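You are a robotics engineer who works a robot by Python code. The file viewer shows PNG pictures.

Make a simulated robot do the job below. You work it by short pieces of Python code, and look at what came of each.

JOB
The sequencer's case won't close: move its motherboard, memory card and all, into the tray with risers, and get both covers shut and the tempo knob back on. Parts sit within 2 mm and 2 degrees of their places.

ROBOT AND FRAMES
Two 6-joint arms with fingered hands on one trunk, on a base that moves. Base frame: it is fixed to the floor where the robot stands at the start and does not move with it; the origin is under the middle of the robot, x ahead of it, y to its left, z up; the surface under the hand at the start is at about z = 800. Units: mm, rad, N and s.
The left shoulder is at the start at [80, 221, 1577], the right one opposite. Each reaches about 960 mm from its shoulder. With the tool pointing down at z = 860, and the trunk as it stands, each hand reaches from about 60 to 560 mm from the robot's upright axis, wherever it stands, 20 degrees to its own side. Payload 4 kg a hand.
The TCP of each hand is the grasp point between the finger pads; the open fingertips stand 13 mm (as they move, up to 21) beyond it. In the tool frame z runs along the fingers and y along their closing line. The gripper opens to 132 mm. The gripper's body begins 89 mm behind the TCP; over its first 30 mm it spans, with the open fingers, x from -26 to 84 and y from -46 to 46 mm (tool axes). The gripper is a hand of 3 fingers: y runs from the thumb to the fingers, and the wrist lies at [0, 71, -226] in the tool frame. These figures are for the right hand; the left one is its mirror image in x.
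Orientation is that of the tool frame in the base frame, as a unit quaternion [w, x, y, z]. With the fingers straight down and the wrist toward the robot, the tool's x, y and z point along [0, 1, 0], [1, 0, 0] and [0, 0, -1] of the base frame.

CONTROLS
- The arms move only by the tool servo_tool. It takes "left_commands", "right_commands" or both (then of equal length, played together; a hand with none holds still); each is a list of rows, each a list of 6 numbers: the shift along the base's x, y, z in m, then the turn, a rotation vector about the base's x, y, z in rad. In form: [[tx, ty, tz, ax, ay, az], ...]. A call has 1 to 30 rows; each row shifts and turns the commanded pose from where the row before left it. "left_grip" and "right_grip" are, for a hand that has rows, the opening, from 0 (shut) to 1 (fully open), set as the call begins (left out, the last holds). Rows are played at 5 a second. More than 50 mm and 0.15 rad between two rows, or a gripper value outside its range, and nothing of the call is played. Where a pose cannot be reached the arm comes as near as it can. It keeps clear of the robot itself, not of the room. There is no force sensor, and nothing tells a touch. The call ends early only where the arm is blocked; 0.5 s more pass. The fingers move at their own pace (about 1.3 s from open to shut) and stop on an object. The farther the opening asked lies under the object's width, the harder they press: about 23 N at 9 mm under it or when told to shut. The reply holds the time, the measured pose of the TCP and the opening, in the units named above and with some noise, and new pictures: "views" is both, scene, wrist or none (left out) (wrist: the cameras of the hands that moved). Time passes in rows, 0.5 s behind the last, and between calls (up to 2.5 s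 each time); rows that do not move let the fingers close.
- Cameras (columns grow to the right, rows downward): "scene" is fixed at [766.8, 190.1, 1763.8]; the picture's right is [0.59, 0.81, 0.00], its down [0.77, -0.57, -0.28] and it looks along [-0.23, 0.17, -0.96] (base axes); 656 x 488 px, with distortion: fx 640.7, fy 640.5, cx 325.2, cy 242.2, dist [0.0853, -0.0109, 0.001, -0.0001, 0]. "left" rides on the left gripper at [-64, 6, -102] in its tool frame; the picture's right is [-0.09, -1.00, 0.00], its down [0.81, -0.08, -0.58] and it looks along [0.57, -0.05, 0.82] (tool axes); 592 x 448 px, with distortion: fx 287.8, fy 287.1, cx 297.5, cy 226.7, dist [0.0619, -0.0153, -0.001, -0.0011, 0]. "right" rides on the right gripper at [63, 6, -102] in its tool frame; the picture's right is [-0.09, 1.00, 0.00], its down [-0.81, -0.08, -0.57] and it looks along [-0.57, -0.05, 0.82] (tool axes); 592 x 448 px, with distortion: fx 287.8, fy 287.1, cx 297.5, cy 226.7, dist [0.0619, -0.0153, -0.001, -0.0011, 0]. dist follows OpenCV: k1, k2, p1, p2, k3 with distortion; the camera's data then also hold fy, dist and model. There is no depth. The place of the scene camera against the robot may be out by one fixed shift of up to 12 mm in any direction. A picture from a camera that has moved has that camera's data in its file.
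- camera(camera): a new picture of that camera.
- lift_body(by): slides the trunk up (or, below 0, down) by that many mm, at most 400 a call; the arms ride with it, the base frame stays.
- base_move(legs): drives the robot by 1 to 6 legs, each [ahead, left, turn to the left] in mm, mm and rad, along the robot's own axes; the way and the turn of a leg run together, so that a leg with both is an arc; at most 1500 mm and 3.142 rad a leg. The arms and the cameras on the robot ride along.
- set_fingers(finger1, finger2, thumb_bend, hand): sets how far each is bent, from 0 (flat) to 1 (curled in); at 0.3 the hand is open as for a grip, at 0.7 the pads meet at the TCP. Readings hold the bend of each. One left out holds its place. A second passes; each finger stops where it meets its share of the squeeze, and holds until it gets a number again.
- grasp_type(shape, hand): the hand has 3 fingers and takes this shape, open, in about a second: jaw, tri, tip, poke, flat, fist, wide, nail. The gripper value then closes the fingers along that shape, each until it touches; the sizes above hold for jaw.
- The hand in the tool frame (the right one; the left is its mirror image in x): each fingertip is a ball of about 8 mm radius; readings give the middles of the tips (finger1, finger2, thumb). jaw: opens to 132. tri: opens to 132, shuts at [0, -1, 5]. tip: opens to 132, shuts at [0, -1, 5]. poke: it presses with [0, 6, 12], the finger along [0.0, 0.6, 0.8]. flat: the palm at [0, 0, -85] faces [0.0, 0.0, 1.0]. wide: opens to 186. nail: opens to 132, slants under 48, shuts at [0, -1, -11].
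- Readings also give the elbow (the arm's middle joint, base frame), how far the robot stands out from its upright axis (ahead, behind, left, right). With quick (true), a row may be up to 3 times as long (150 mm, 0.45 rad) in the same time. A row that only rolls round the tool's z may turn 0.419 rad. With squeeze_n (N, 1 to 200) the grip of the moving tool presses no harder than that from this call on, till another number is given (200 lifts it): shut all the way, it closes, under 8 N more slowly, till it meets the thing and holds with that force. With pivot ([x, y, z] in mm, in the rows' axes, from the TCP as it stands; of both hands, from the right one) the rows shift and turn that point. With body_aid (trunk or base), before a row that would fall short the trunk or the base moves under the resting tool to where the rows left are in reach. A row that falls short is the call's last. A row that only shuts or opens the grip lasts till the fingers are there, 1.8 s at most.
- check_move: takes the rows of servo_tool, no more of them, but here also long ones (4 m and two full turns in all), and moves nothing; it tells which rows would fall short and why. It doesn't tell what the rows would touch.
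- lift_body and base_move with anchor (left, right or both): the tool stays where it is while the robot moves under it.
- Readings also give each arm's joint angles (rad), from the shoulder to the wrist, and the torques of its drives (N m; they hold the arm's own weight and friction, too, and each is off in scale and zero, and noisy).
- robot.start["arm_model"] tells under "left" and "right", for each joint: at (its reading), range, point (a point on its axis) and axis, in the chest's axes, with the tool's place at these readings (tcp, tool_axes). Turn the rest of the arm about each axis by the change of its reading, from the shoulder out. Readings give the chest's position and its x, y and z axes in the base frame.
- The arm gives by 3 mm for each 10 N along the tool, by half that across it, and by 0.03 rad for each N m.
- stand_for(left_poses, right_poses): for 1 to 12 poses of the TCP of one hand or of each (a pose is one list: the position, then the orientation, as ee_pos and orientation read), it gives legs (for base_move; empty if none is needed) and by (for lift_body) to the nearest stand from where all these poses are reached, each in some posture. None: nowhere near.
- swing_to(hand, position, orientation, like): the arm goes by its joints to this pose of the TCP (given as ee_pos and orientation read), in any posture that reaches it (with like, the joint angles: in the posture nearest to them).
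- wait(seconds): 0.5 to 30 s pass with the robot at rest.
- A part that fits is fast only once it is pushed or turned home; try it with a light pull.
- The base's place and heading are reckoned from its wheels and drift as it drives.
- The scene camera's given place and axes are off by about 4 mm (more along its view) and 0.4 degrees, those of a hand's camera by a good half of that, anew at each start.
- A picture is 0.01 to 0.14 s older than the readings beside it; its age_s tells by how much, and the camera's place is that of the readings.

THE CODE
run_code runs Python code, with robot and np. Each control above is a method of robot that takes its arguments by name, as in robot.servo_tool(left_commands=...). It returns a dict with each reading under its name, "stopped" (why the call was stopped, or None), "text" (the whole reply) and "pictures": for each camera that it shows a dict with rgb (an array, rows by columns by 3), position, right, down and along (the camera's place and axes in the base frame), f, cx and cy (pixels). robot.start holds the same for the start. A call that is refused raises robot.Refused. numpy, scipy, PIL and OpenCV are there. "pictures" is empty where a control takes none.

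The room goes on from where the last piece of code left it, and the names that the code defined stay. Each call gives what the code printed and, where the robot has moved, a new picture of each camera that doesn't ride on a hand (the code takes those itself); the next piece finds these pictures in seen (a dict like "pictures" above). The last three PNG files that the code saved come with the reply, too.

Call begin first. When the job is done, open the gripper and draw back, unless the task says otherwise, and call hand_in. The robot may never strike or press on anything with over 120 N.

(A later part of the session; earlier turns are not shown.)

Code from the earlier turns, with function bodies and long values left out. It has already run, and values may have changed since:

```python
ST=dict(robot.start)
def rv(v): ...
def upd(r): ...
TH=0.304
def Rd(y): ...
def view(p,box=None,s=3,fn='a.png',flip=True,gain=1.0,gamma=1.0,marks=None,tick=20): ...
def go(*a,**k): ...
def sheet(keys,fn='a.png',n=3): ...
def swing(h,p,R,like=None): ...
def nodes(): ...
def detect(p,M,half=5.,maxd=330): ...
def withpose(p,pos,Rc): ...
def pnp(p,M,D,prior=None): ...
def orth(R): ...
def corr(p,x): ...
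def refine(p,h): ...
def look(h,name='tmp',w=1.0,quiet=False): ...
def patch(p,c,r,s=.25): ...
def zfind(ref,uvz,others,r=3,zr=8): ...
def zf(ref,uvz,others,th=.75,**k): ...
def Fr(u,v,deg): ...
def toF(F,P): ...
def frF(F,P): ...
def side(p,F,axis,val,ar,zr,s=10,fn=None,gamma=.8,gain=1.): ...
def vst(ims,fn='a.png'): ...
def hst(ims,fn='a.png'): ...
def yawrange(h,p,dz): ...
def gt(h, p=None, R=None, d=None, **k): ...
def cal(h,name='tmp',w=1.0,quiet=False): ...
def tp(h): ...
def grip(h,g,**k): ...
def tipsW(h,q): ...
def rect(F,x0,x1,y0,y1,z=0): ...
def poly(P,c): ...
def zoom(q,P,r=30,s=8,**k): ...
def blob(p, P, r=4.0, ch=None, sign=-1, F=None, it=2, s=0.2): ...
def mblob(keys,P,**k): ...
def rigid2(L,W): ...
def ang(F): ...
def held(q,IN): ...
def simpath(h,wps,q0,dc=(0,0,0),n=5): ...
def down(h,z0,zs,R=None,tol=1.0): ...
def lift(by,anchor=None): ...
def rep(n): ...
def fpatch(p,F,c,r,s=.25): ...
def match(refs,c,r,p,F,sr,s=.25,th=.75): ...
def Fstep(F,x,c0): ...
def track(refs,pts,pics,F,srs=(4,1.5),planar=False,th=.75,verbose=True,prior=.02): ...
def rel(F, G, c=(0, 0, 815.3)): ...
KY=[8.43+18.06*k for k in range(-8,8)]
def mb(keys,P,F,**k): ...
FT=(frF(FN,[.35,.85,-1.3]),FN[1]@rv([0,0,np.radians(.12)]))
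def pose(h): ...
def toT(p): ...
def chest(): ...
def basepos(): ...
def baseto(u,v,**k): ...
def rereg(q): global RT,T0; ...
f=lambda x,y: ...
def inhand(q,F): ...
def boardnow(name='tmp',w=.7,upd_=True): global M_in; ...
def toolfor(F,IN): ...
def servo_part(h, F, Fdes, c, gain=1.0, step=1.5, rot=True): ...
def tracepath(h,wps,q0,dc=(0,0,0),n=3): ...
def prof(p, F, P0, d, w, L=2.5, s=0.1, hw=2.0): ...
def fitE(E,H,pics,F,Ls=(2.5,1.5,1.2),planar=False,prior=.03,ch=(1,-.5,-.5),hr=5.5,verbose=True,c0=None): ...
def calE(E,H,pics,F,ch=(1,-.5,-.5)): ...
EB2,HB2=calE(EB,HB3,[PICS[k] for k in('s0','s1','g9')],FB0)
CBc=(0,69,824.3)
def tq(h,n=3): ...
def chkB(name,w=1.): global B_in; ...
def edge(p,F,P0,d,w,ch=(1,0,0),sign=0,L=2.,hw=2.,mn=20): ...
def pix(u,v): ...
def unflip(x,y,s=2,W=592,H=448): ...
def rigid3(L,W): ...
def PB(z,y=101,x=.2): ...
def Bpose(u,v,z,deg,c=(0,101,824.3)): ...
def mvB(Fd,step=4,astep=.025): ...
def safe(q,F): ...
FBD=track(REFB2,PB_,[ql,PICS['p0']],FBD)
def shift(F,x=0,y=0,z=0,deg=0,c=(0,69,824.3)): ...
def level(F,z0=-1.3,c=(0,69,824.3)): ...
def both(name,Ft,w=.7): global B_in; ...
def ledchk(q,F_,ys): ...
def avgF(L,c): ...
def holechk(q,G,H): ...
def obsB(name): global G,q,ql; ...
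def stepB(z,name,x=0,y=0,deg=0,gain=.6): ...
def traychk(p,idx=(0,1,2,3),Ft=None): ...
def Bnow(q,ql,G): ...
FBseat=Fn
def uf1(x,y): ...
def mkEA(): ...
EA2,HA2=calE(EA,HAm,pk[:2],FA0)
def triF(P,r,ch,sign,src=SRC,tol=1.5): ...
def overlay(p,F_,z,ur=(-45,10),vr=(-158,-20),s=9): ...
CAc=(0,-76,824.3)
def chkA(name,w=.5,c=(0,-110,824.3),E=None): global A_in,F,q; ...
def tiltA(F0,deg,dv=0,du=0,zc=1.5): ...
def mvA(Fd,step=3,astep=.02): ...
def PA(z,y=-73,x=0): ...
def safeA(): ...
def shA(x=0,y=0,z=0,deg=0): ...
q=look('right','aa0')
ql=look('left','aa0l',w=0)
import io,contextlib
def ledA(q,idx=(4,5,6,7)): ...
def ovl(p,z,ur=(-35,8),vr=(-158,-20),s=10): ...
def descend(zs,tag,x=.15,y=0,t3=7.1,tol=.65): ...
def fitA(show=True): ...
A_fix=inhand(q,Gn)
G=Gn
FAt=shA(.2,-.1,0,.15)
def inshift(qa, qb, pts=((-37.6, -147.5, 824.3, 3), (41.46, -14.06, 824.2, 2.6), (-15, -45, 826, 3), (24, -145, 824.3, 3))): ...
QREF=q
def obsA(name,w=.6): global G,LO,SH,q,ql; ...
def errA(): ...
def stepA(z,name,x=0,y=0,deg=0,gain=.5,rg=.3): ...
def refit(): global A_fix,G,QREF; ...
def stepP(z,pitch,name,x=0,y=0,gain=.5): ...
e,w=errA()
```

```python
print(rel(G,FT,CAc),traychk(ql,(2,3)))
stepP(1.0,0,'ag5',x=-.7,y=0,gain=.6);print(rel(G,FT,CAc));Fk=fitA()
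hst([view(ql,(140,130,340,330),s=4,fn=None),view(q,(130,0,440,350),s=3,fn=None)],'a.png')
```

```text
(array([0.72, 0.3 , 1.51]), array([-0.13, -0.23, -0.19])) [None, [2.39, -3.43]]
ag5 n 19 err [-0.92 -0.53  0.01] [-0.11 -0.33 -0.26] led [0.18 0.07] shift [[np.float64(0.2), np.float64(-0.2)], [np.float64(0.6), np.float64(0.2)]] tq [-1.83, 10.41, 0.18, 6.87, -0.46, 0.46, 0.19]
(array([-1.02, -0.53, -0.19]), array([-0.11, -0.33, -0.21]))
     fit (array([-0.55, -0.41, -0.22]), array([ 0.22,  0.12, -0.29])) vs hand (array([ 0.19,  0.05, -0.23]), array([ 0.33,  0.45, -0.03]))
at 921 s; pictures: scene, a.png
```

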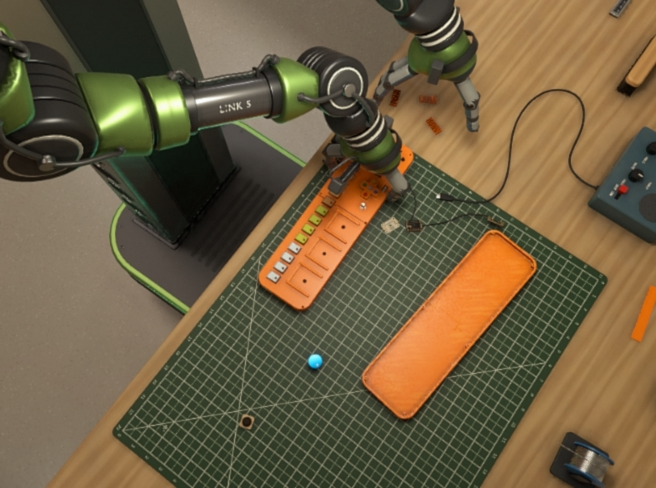

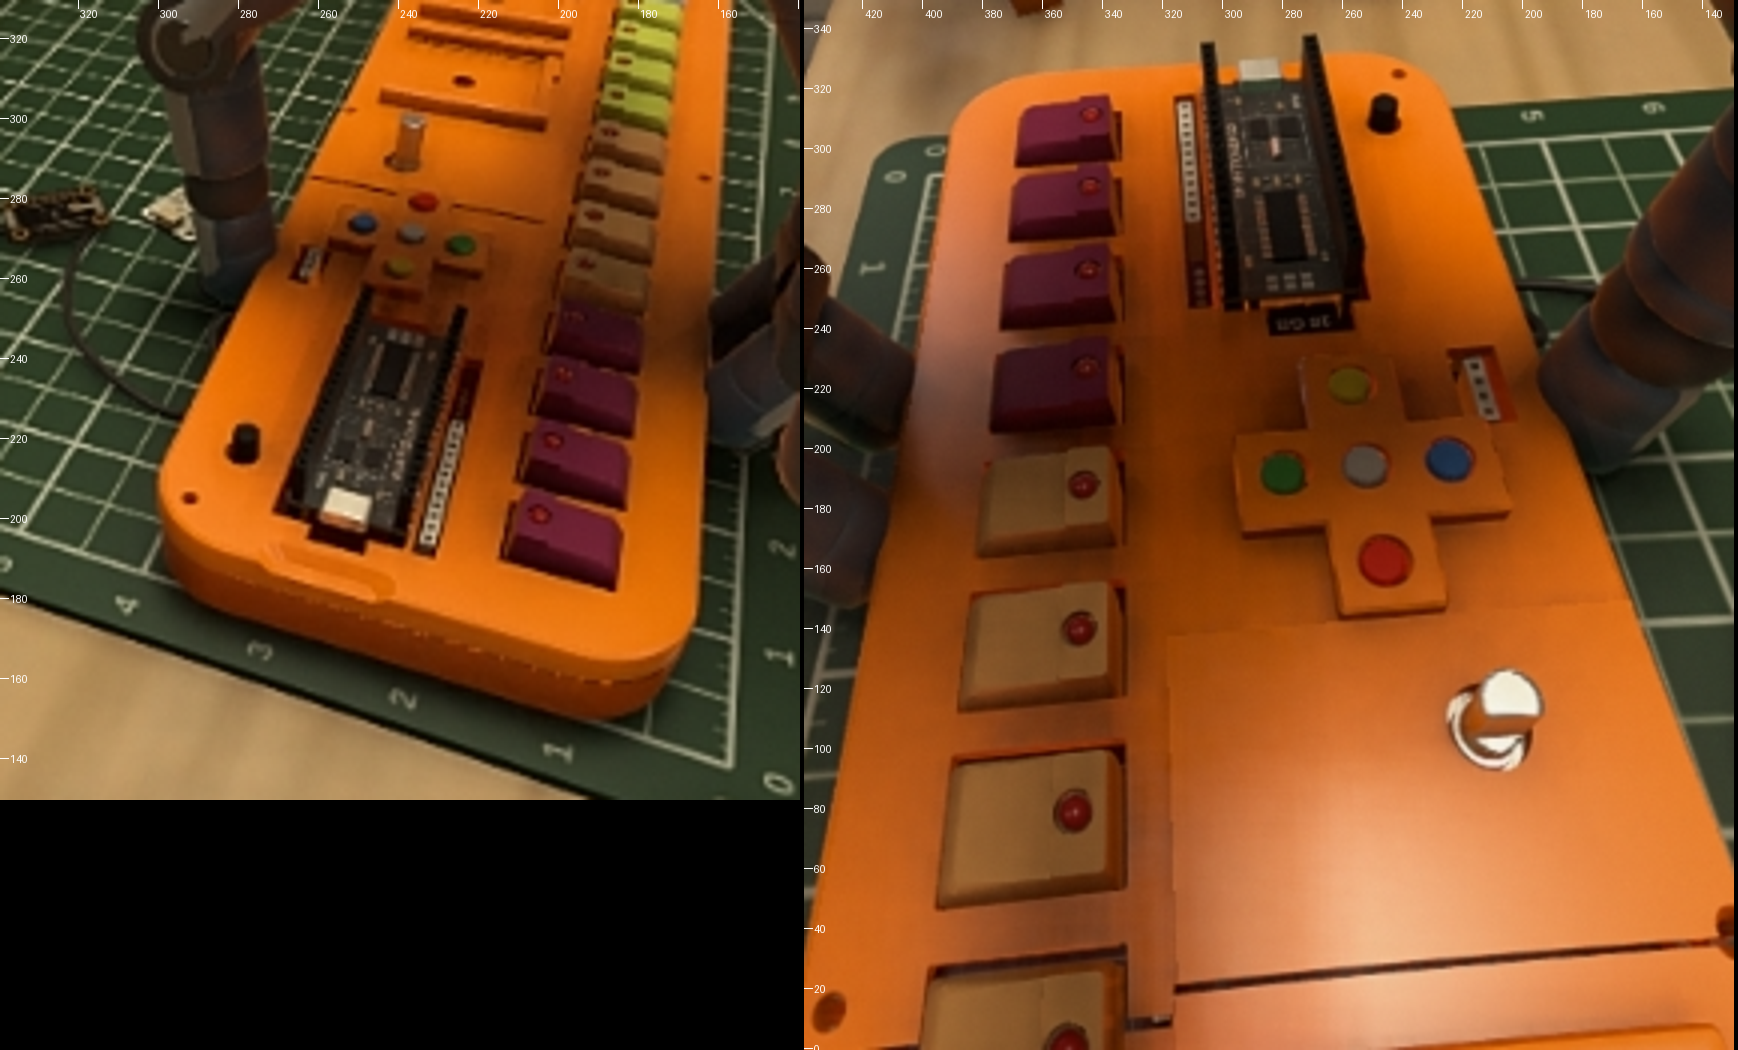

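```python
def nudge(dx,dy,dz,deg,name):
    Fd=shift(G,dx,dy,dz,deg,CAc)
    with contextlib.redirect_stdout(io.StringIO()): servo_part('right',G,Fd,CAc,step=.4)
    obsA(name);Fk=fitA(False);print('   hand',rel(G,FT,CAc),'fit',rel(Fk,FT,CAc));return Fk
Fk=nudge(.55,.2,0,.25,'ah0')
```

```text
ah0 n 22 err [-0.7  -0.39 -0.12] [-0.37 -0.03  0.17] led [ 0.17 -0.02] shift [[np.float64(0.2), np.float64(-0.8)], [np.float64(1.4), np.float64(0.4)]] tq [-2.22, 9.46, 0.22, 6.7, -0.46, 0.38, 0.15]
   hand (array([-0.8 , -0.48, -0.32]), array([-0.37, -0.03,  0.23])) fit (array([-0.58, -0.43, -0.54]), array([0.19, 0.4 , 0.11]))
at 923 s; pictures: scene
```

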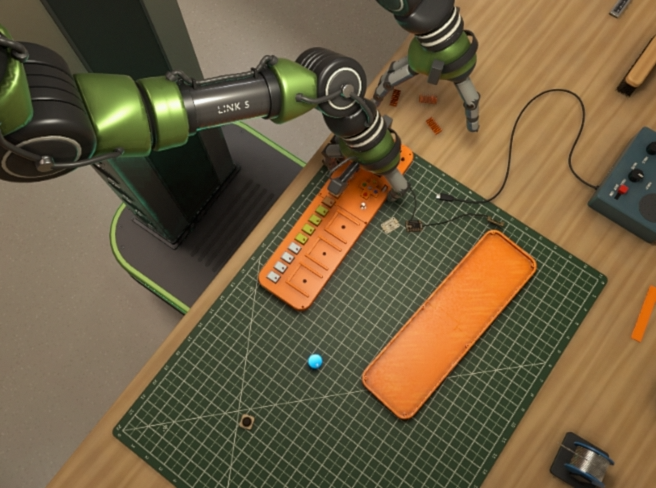

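```python
Fk=nudge(.35,.15,0,0,'ah1')
```

```text
ah1 n 19 err [-0.39 -0.33  0.02] [-0.34  0.02  0.2 ] led [ 0.4 -0.3] shift [[np.float64(0.2), np.float64(-0.6)], [np.float64(0.6), np.float64(0.2)]] tq [-2.52, 9.0, 0.16, 6.64, -0.27, 0.31, 0.18]
   hand (array([-0.26, -0.7 , -0.18]), array([-0.34,  0.02,  0.25])) fit (array([-0.26, -0.73, -0.35]), array([0.22, 0.22, 0.21]))
at 924 s; pictures: scene
```

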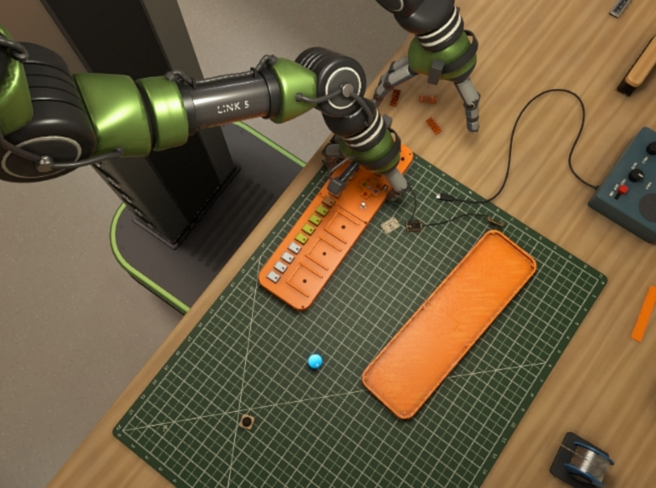

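```python
Fk=nudge(0,.6,0,-.05,'ah2')
hst([view(ql,(140,130,340,330),s=4,fn=None),view(q,(130,0,440,350),s=3,fn=None)],'a.png')
```

```text
ah2 n 19 err [-0.7   0.48  0.59] [-0.36  0.01  0.19] led [ 0.42 -0.33] shift [[np.float64(0.2), np.float64(-0.6)], [np.float64(0.8), np.float64(0.4)]] tq [-1.81, 9.32, 0.25, 6.28, -0.51, 0.18, 0.1]
   hand (array([-0.55,  0.08,  0.39]), array([-0.36,  0.01,  0.25])) fit (array([-0.3 ,  0.01,  0.3 ]), array([0.09, 0.87, 0.13]))
at 925 s; pictures: scene, a.png
```

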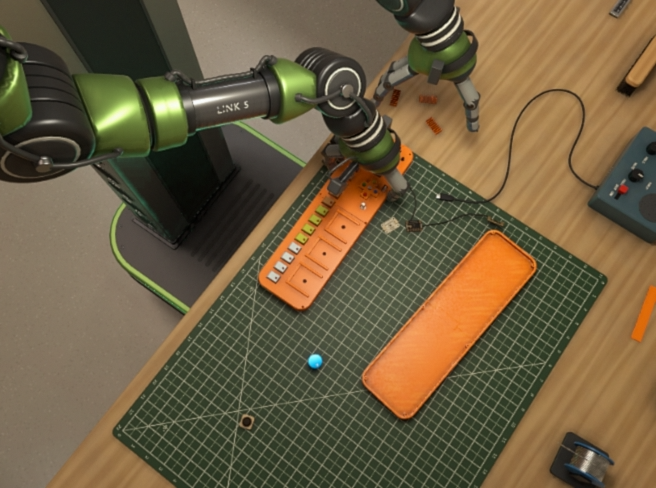

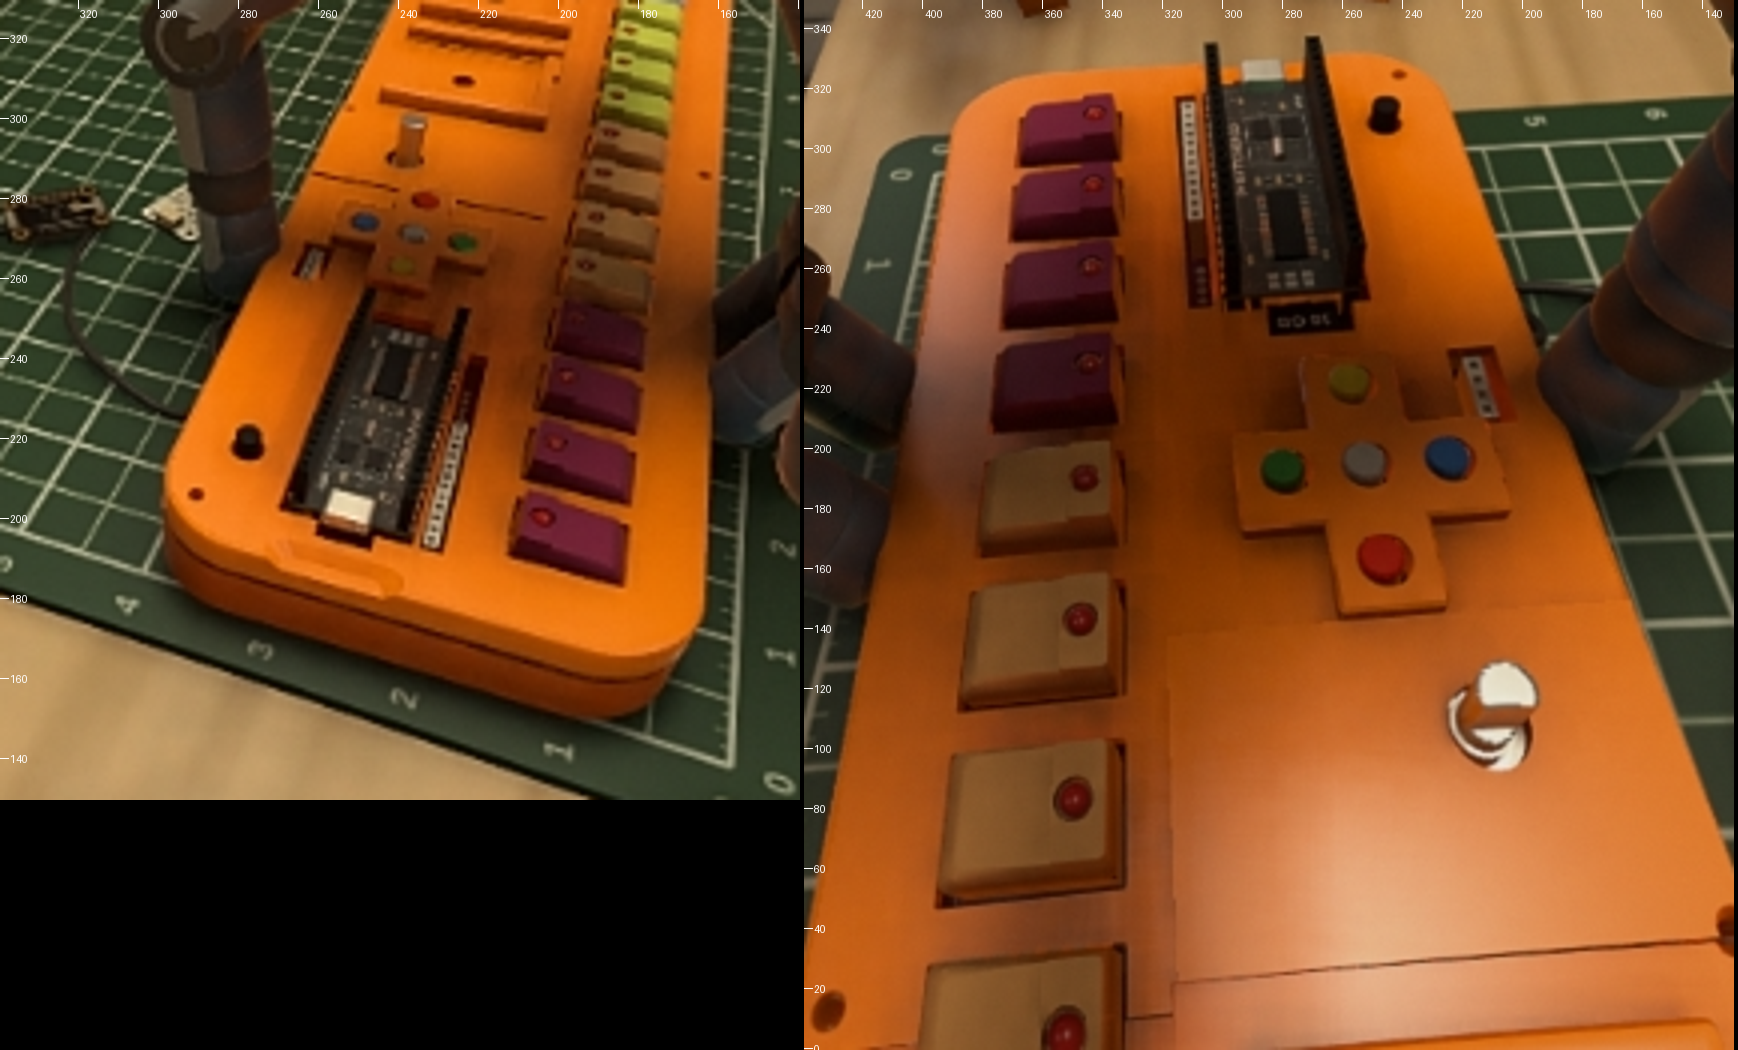

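```python
Fk=nudge(.1,0,-1.3,0,'ah3')
r=rel(Fk,FT,CAc)[0]
if np.abs(r[:2]).max()<.6:
    grip('right',.72);grip('right',.78)
    go('right',d=(0,0,40),step=4,quiet=True)
    q=cal('right','ah4');ql=look('left','ah4l',w=0)
    Fk=fitE([e for e in EA2 if abs(e[0][0])>40 or e[0][1]<-150],[HA2[7]],[q,ql],Fk,Ls=(2,1.2));print(rel(Fk,FT,CAc),ledA(q))
hst([view(ql,(140,130,340,330),s=4,fn=None),view(q,(130,0,440,350),s=3,fn=None)],'a.png')
```

```text
ah3 n 19 err [-0.4   0.3  -0.35] [-0.35  0.05  0.24] led [0.42 0.41] shift [[np.float64(0.0), np.float64(0.2)], [np.float64(0.4), np.float64(0.2)]] tq [-1.92, 8.41, 0.18, 6.1, -0.36, 0.12, 0.1]
   hand (array([-0.25,  0.64, -0.55]), array([-0.35,  0.05,  0.3 ])) fit (array([-0.22,  0.65, -0.75]), array([0.04, 0.51, 0.23]))
at 927 s; pictures: scene, a.png
```

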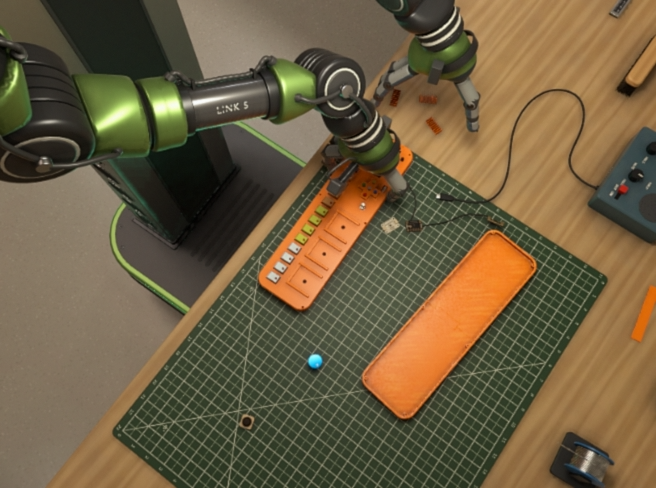

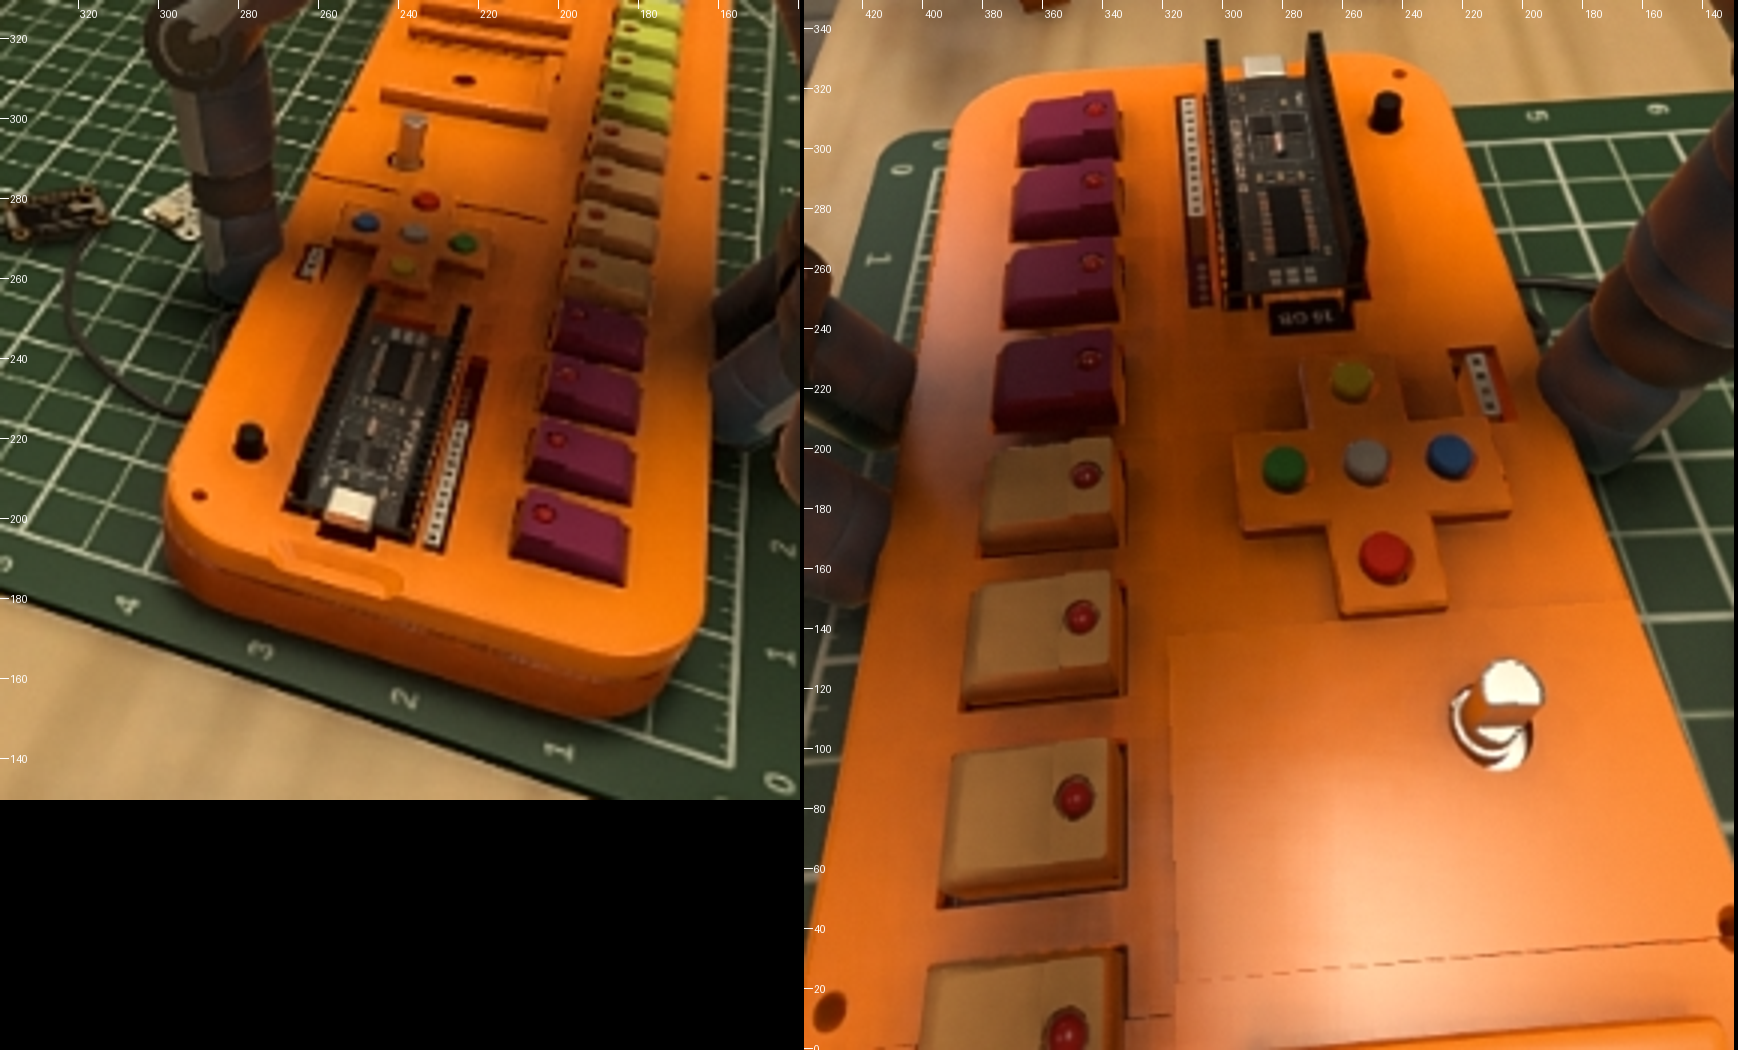

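```python
grip('right',.72);grip('right',.78)
go('right',d=(0,0,45),step=4,quiet=True)
q=cal('right','ah4');ql=look('left','ah4l',w=0)
EAs=[e for e in EA2 if abs(e[0][0])>40 or e[0][1]<-150]
Fk=fitE(EAs,[HA2[7]],[q,ql],Fk,Ls=(2,1.2));print('A',rel(Fk,FT,CAc),ledA(q))
gt('right',(612,170,885),Rd(180),step=15,quiet=True)
q2=cal('right','ah5')
gt('right',(612,70,885),Rd(175),step=15,quiet=True)
q3=cal('right','ah6')
EBs=[e for e in EB2 if abs(e[0][0])>40]
FBs=fitE(EBs,HB2,[q2,q3],FBseat,Ls=(2,1.2));print('B',rel(FBs,FT,CBc),ledchk(q3,FBD,KY[9:15]))
sheet(['ah4','ah5','ah6'],'a.png')
```

```text
right w 94.5 [[12.0, 55.1, 4.9], [-11.8, 55.6, 6.4], [-0.1, -56.1, 4.7]] [0.41, 0.41, 0.42] t 928.0
right w 101.8 [[11.5, 59.4, 4.9], [-12.3, 59.1, 6.5], [0.0, -60.7, 4.7]] [0.39, 0.39, 0.39] t 928.6
ah4 n 54 tcp read [606.16 301.45 866.4 ] vis [605.2  300.7  866.41] yaw -177.14/-177.03 w 101.9
   off [-1.1   0.1  -0.13] [-0.19 -0.   -0.14]
ah4l n 52 tcp read [626.82 422.31 886.3 ] vis [624.39 423.33 884.16] yaw -163.15/-163.11 w 130.3
fit edges 36 holes 2 inl 38 med 0.09
A (array([-0.35,  0.83, -0.59]), array([ 0.23, -0.48,  0.25])) [[0.36, 0.47], [0.34, 0.48], [0.39, 0.42], None]
ah5 n 104 tcp read [611.24 170.14 885.1 ] vis [610.69 169.52 885.79] yaw 179.89/179.94 w 101.9
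   off [ 0.22  0.58 -0.92] [-0.28 -0.12 -0.08]
right pos [615.83  69.75 883.2 ] yaw 175.0 z [-0. -0. -1.] w 101.9 q [-0.4, -0.471, 0.0, 1.817, -0.476, -0.778, -2.379]
  err [ 3.62 -0.83 -0.88]
ah6 n 158 tcp read [615.62  69.4  883.  ] vis [614.31  69.34 884.28] yaw 174.99/174.97 w 101.9
   off [-2.09  1.23 -0.21] [-0.04 -0.19 -0.05]
fit edges 30 holes 6 inl 41 med 0.10
B (array([-0.49,  0.3 , -0.13]), array([-0.19, -0.43,  0.2 ])) [[0.51, 0.4], [0.68, 0.34], [0.77, 0.44], [0.75, 0.43], [0.97, 0.41], [0.99, 0.41]]
at 939 s; pictures: scene, a.png
```

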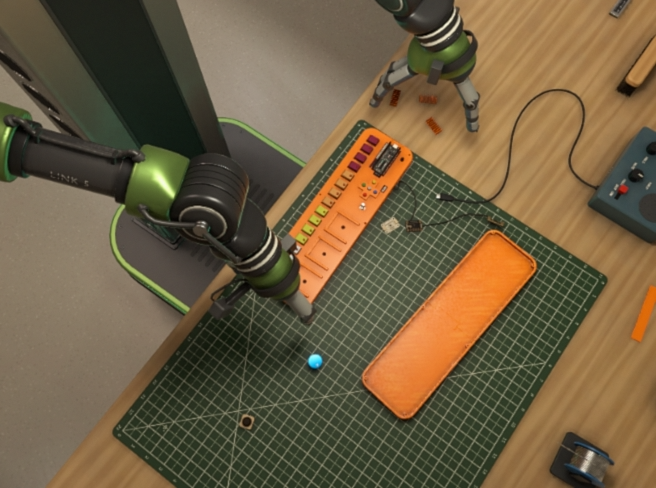

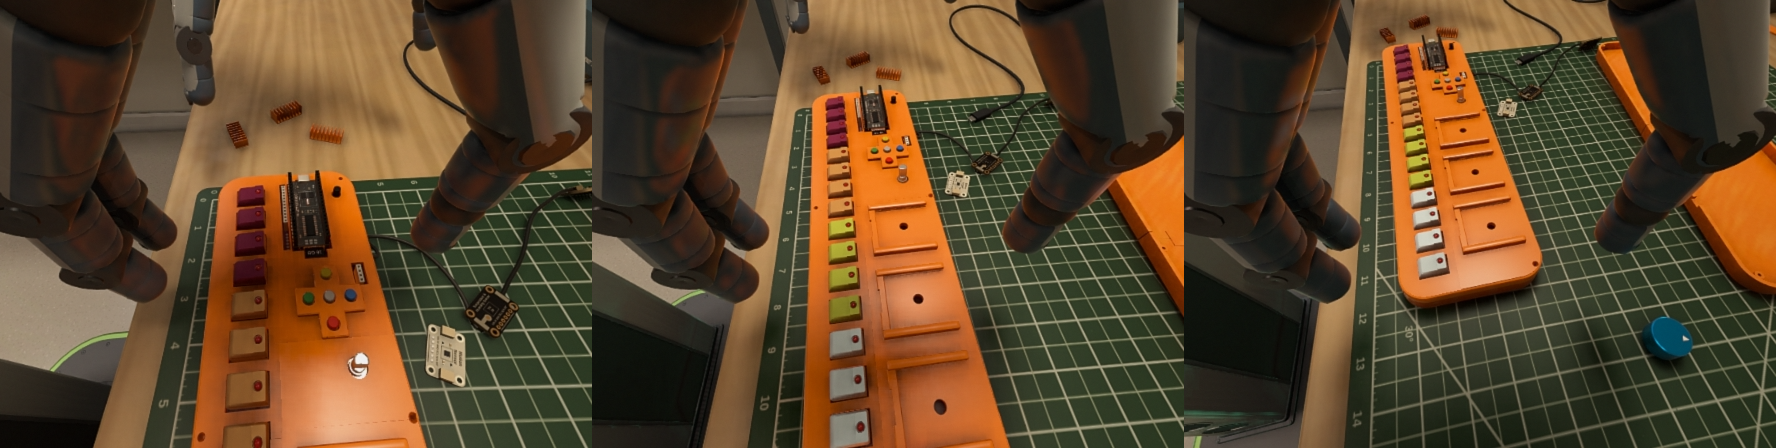

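```python
FAs=Fk
upd(robot.grasp_type(shape='poke',hand='right'));print(ST['right_fingertips'],ST['right_bend'])
Pp=frF(FT,(-13,62.5,825));Rp=Rd(178)
def pk(P,R,h): return P+[0,0,h]-R@np.array([0,6,12.])
gt('right',pk(Pp,Rp,30),Rp,step=12,quiet=True)
q=cal('right','pa0');ql=look('left','pa0l',w=0);print(toF(FT,tipsW('right',q)),tq('right',2))
hst([view(ql,(170,220,340,400),s=4,fn=None),view(q,s=2,fn=None)],'a.png')
```

```text
[[11.8, 11.5, -19.9], [-11.7, 12.2, -20.4], [0.0, 24.9, -11.2]] [0.75, 0.75, 0.72]
pa0 n 106 tcp read [628.66 165.19 866.8 ] vis [628.54 164.13 867.47] yaw 178.01/178.09 w 0.0
   off [-1.11  2.54 -1.98] [-0.06 -0.1  -0.13]
pa0l n 52 tcp read [625.15 421.69 884.2 ] vis [624.31 423.09 884.31] yaw -163.13/-163.14 w 130.3
[[ -4.09  74.61 890.05]
 [ -4.2   50.75 889.85]
 [  7.45  61.69 881.23]] [-2.23  4.52  0.18  7.12 -0.38  0.42  0.17]
at 945 s; pictures: scene, a.png
```

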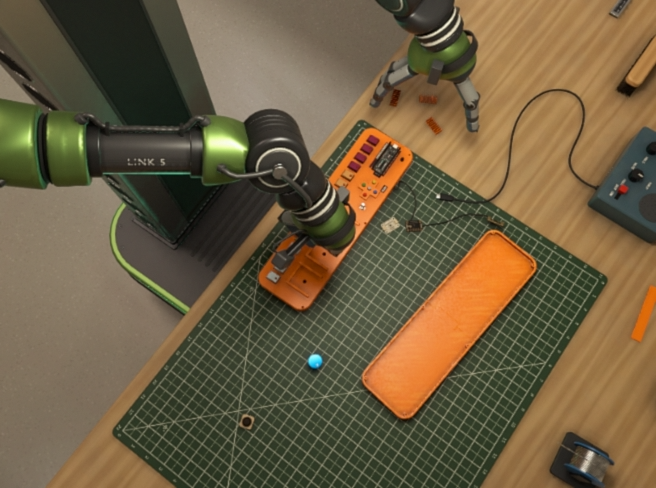

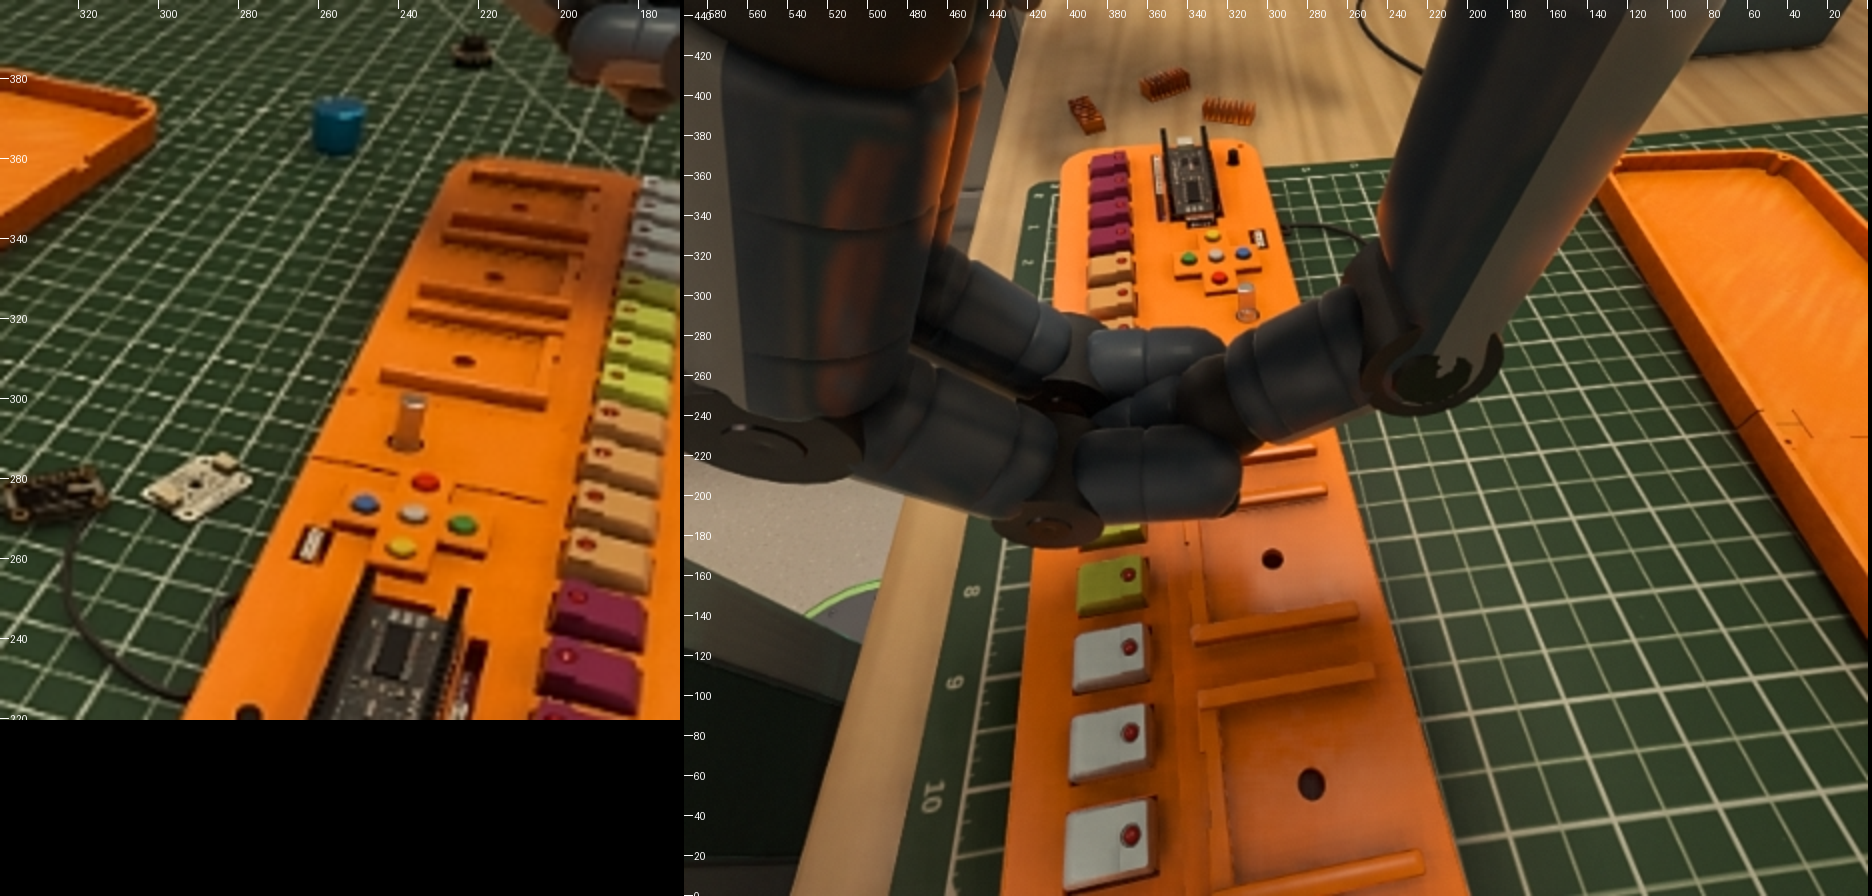

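```python
go('right',d=(0,0,15),step=10,quiet=True)
upd(robot.grasp_type(shape='jaw',hand='right'));upd(robot.wait(seconds=.5));print(ST['right_fingertips'],ST['right_bend'])
upd(robot.set_fingers(finger1=.12,finger2=.12,thumb_bend=.45,hand='right'));upd(robot.wait(seconds=.5));print(ST['right_fingertips'],ST['right_bend'])
q=cal('right','pa1');view(q,s=2,fn='a.png')
```

```text
right pos [629.87 164.7  881.7 ] yaw 178.0 z [ 0. -0. -1.] w 0.0 q [-0.712, -0.314, 0.0, 1.702, -0.597, -0.941, -2.115]
  err [ 2.44 -1.97  1.21]
[[11.9, 73.3, 4.9], [-13.0, 74.0, 5.0], [0.1, -75.4, 4.2]] [0.3, 0.3, 0.26]
[[11.3, 92.5, -4.7], [-11.9, 92.8, -4.9], [-0.4, -54.5, 5.0]] [0.12, 0.12, 0.41]
pa1 n 115 tcp read [629.81 164.82 881.6 ] vis [627.91 164.5  881.38] yaw 178.01/178.07 w 128.9
   off [-0.48  2.17 -0.89] [-0.03 -0.13 -0.12]
at 950 s; pictures: scene, a.png
```

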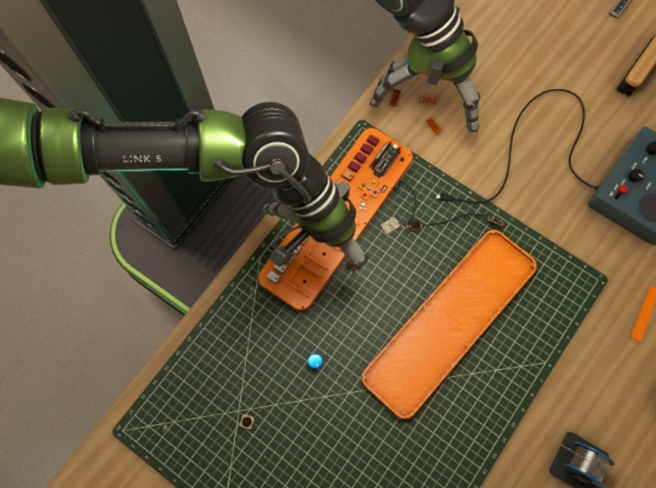

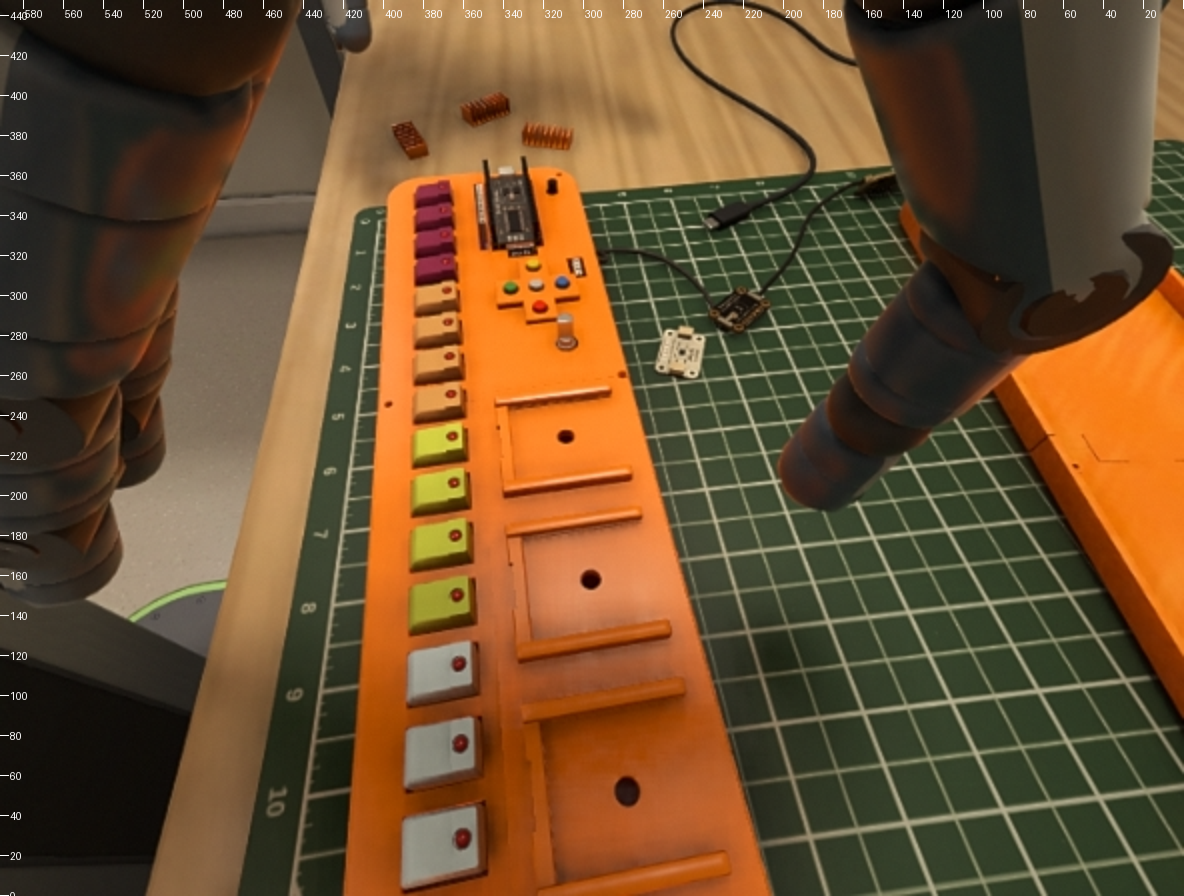

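```python
def force(h,t0,t1,P):
    # least-squares force at point P from the change of the joint torques
    qj=np.array(ST[h+'_joint angles']);c,C=chest();am=robot.start['arm_model'][h]
    pts=np.array(am['point'],float);axs=np.array(am['axis'],float);at=np.array(am['at'],float)
    R=np.eye(3);t=np.zeros(3);J=[]
    for i in range(len(qj)):
        a=R@axs[i];p=R@pts[i]+t
        J.append(np.cross(C@a,(P-(C@p+c))/1000))
        Ri=rv(a*(qj[i]-at[i]));t=Ri@(t-p)+p;R=Ri@R
    J=np.array(J);k=[0,1,3,4,5]
    return -np.linalg.lstsq(J[k],(np.array(t1)-t0)[k],rcond=None)[0]
def thumb_to(Pp,Rp,h,**k):
    gt('right',Pp+[0,0,10.3+h]-Rp@np.array(TH),Rp,quiet=True,**k)
TH=ST['right_fingertips'][2]
Pp=frF(FT,(-12,63,824.8));Rp=Rd(150)
thumb_to(Pp,Rp,25,step=12)
q=cal('right','pb0',quiet=True);thumb_to(Pp,Rp,5,step=5)
q=cal('right','pb1',quiet=True);thumb_to(Pp,Rp,3,step=2);t0=tq('right',3);q=look('right','pb1',w=0,quiet=True);print(toF(FT,tipsW('right',q)))
for h in(0,-2,-4,-6,-8,-10):
    thumb_to(Pp,Rp,h,step=1);t1=tq('right',2);f=force('right',t0,t1,Pp)
    q=look('right','pb2',w=0,quiet=True);Fb=fitE(EBs,[HB2[0],HB2[2]],[q],FBs,Ls=(1.5,1.2),planar=True,verbose=False)
    print(h,'F',np.round(f,1),'tip',np.round(toF(FT,tipsW('right',q))[2],1),ST['right_bend'],rel(Fb,FT,CBc))
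    if f[2]>20 or np.hypot(*f[:2])>8: break
view(q,s=2,fn='a.png')
```

```text
right pos [580.18 192.8  864.1 ] yaw 150.2 z [ 0.01 -0.   -1.  ] w 128.9 q [-0.981, -0.248, 0.0, 1.592, -0.724, -1.372, -1.445]
  err [ 2.57 -0.26  1.69]
right pos [580.8  190.81 840.8 ] yaw 149.9 z [ 0. -0. -1.] w 128.9 q [-0.977, -0.223, 0.0, 1.504, -0.728, -1.325, -1.408]
  err [ 3.64 -0.89  0.49]
[[115.23  -4.7  846.14]
 [103.1  -24.48 846.33]
 [-12.45  62.66 837.25]]
right pos [577.61 190.68 840.3 ] yaw 150.1 z [ 0. -0. -1.] w 128.9 q [-0.981, -0.223, 0.0, 1.497, -0.73, -1.323, -1.403]
  err [ 0.44 -1.02  2.99]
0 F [-0.2 -0.   0.5] tip [-11.4  62.4 835.8] [0.12, 0.12, 0.45] (array([-0.19,  0.07, -0.13]), array([-0.19, -0.43,  0.39]))
right pos [578.56 190.06 838.1 ] yaw 150.1 z [ 0.01 -0.   -1.  ] w 128.6 q [-0.979, -0.223, 0.0, 1.494, -0.731, -1.318, -1.4]
  err [ 1.4  -1.65  2.79]
-2 F [0.7 0.2 1.6] tip [-10.8  63.9 834.5] [0.12, 0.12, 0.46] (array([-0.28,  0.16, -0.13]), array([-0.19, -0.43,  0.42]))
right pos [579.2  189.75 835.1 ] yaw 150.1 z [ 0.01 -0.01 -1.  ] w 129.7 q [-0.981, -0.223, 0.0, 1.485, -0.735, -1.316, -1.395]
  err [ 2.03 -1.95  1.79]
-4 F [-0.7 -1.2  7.1] tip [-11.2  63.8 834.7] [0.12, 0.12, 0.48] (array([-0.56,  0.19, -0.13]), array([-0.19, -0.43,  0.34]))
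right pos [580.05 189.79 837.9 ] yaw 149.9 z [ 0.02 -0.01 -1.  ] w 128.5 q [-0.99, -0.22, 0.0, 1.485, -0.749, -1.328, -1.384]
  err [ 2.89 -1.91  6.59]
-6 F [-2.  -2.2 13.6] tip [-12.   63.5 834.1] [0.12, 0.12, 0.42] (array([-0.58, -0.01, -0.13]), array([-0.19, -0.43,  0.3 ]))
right pos [580.14 190.08 837.4 ] yaw 149.7 z [ 0.03 -0.02 -1.  ] w 128.3 q [-0.997, -0.216, 0.0, 1.477, -0.757, -1.333, -1.372]
  err [ 2.98 -1.63  8.09]
-8 F [-3.8 -1.7 19.2] tip [-10.7  63.  834.5] [0.12, 0.12, 0.43] (array([-0.64,  0.04, -0.13]), array([-0.19, -0.43,  0.37]))
right pos [579.32 190.13 835.6 ] yaw 149.7 z [ 0.04 -0.02 -1.  ] w 128.8 q [-1.0, -0.216, 0.0, 1.473, -0.763, -1.33, -1.365]
  err [ 2.16 -1.57  8.29]
-10 F [-4.  -1.9 21.2] tip [-12.2  63.6 834.8] [0.12, 0.12, 0.44] (array([-0.85,  0.62, -0.14]), array([-0.19, -0.43,  0.37]))
at 968 s; pictures: scene, a.png
```

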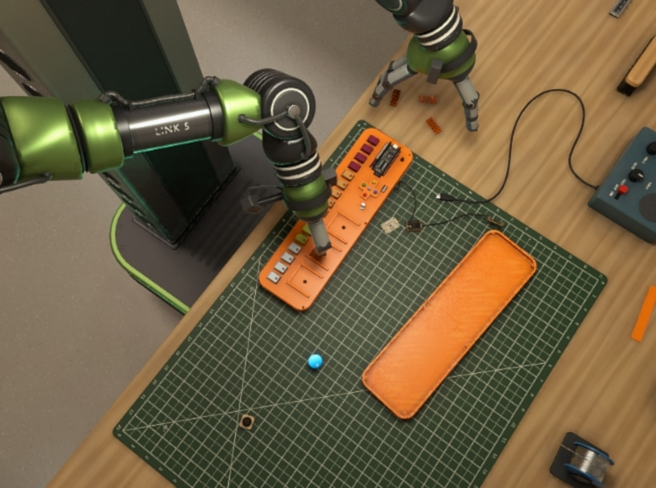

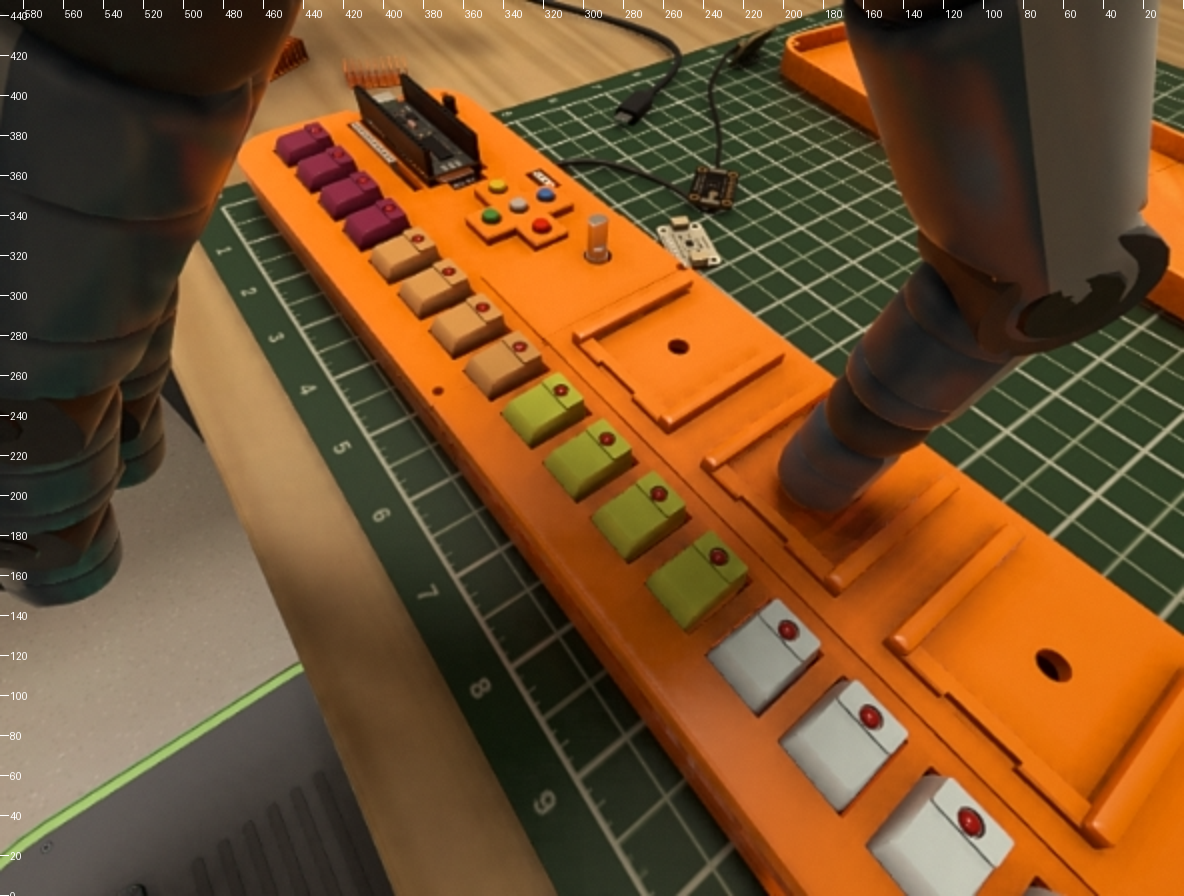

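```python
thumb_to(Pp,Rp,2,step=1.5);thumb_to(Pp,Rp,28,step=8)
q=cal('right','pb3',quiet=True);print('B',rel(fitE(EBs,HB2,[q],FBs,Ls=(1.5,1.2),planar=True,verbose=False),FT,CBc))
TH=ST['right_fingertips'][2];print(TH)
Pp=frF(FT,(-3,-29,824.8));Rp=Rd(140)
thumb_to(Pp,Rp,28,step=10)
q=cal('right','pb4',quiet=True);print(q['n'],toF(FT,tipsW('right',q)));thumb_to(Pp,Rp,5,step=5)
q=cal('right','pb5',quiet=True);thumb_to(Pp,Rp,3,step=2);t0=tq('right',3);q=look('right','pb5',w=0,quiet=True);print(q['n'],toF(FT,tipsW('right',q)))
view(q,s=2,fn='a.png')
```

```text
B (array([-0.72,  0.54, -0.13]), array([-0.19, -0.43,  0.17]))
[-0.3, -50.5, 4.0]
right pos [572.27 289.73 867.5 ] yaw 139.6 z [ 0. -0. -1.] w 128.1 q [-1.136, 0.003, 0.0, 1.361, -0.665, -1.604, -1.21]
  err [2.6  0.19 1.76]
64 [[ 110.67 -117.96  873.49]
 [  95.15 -135.2   873.66]
 [  -2.21  -29.37  865.27]]
37 [[ 110.52 -117.3   846.69]
 [  95.   -134.55  847.01]
 [  -2.45  -28.81  838.69]]
at 980 s; pictures: scene, a.png
```

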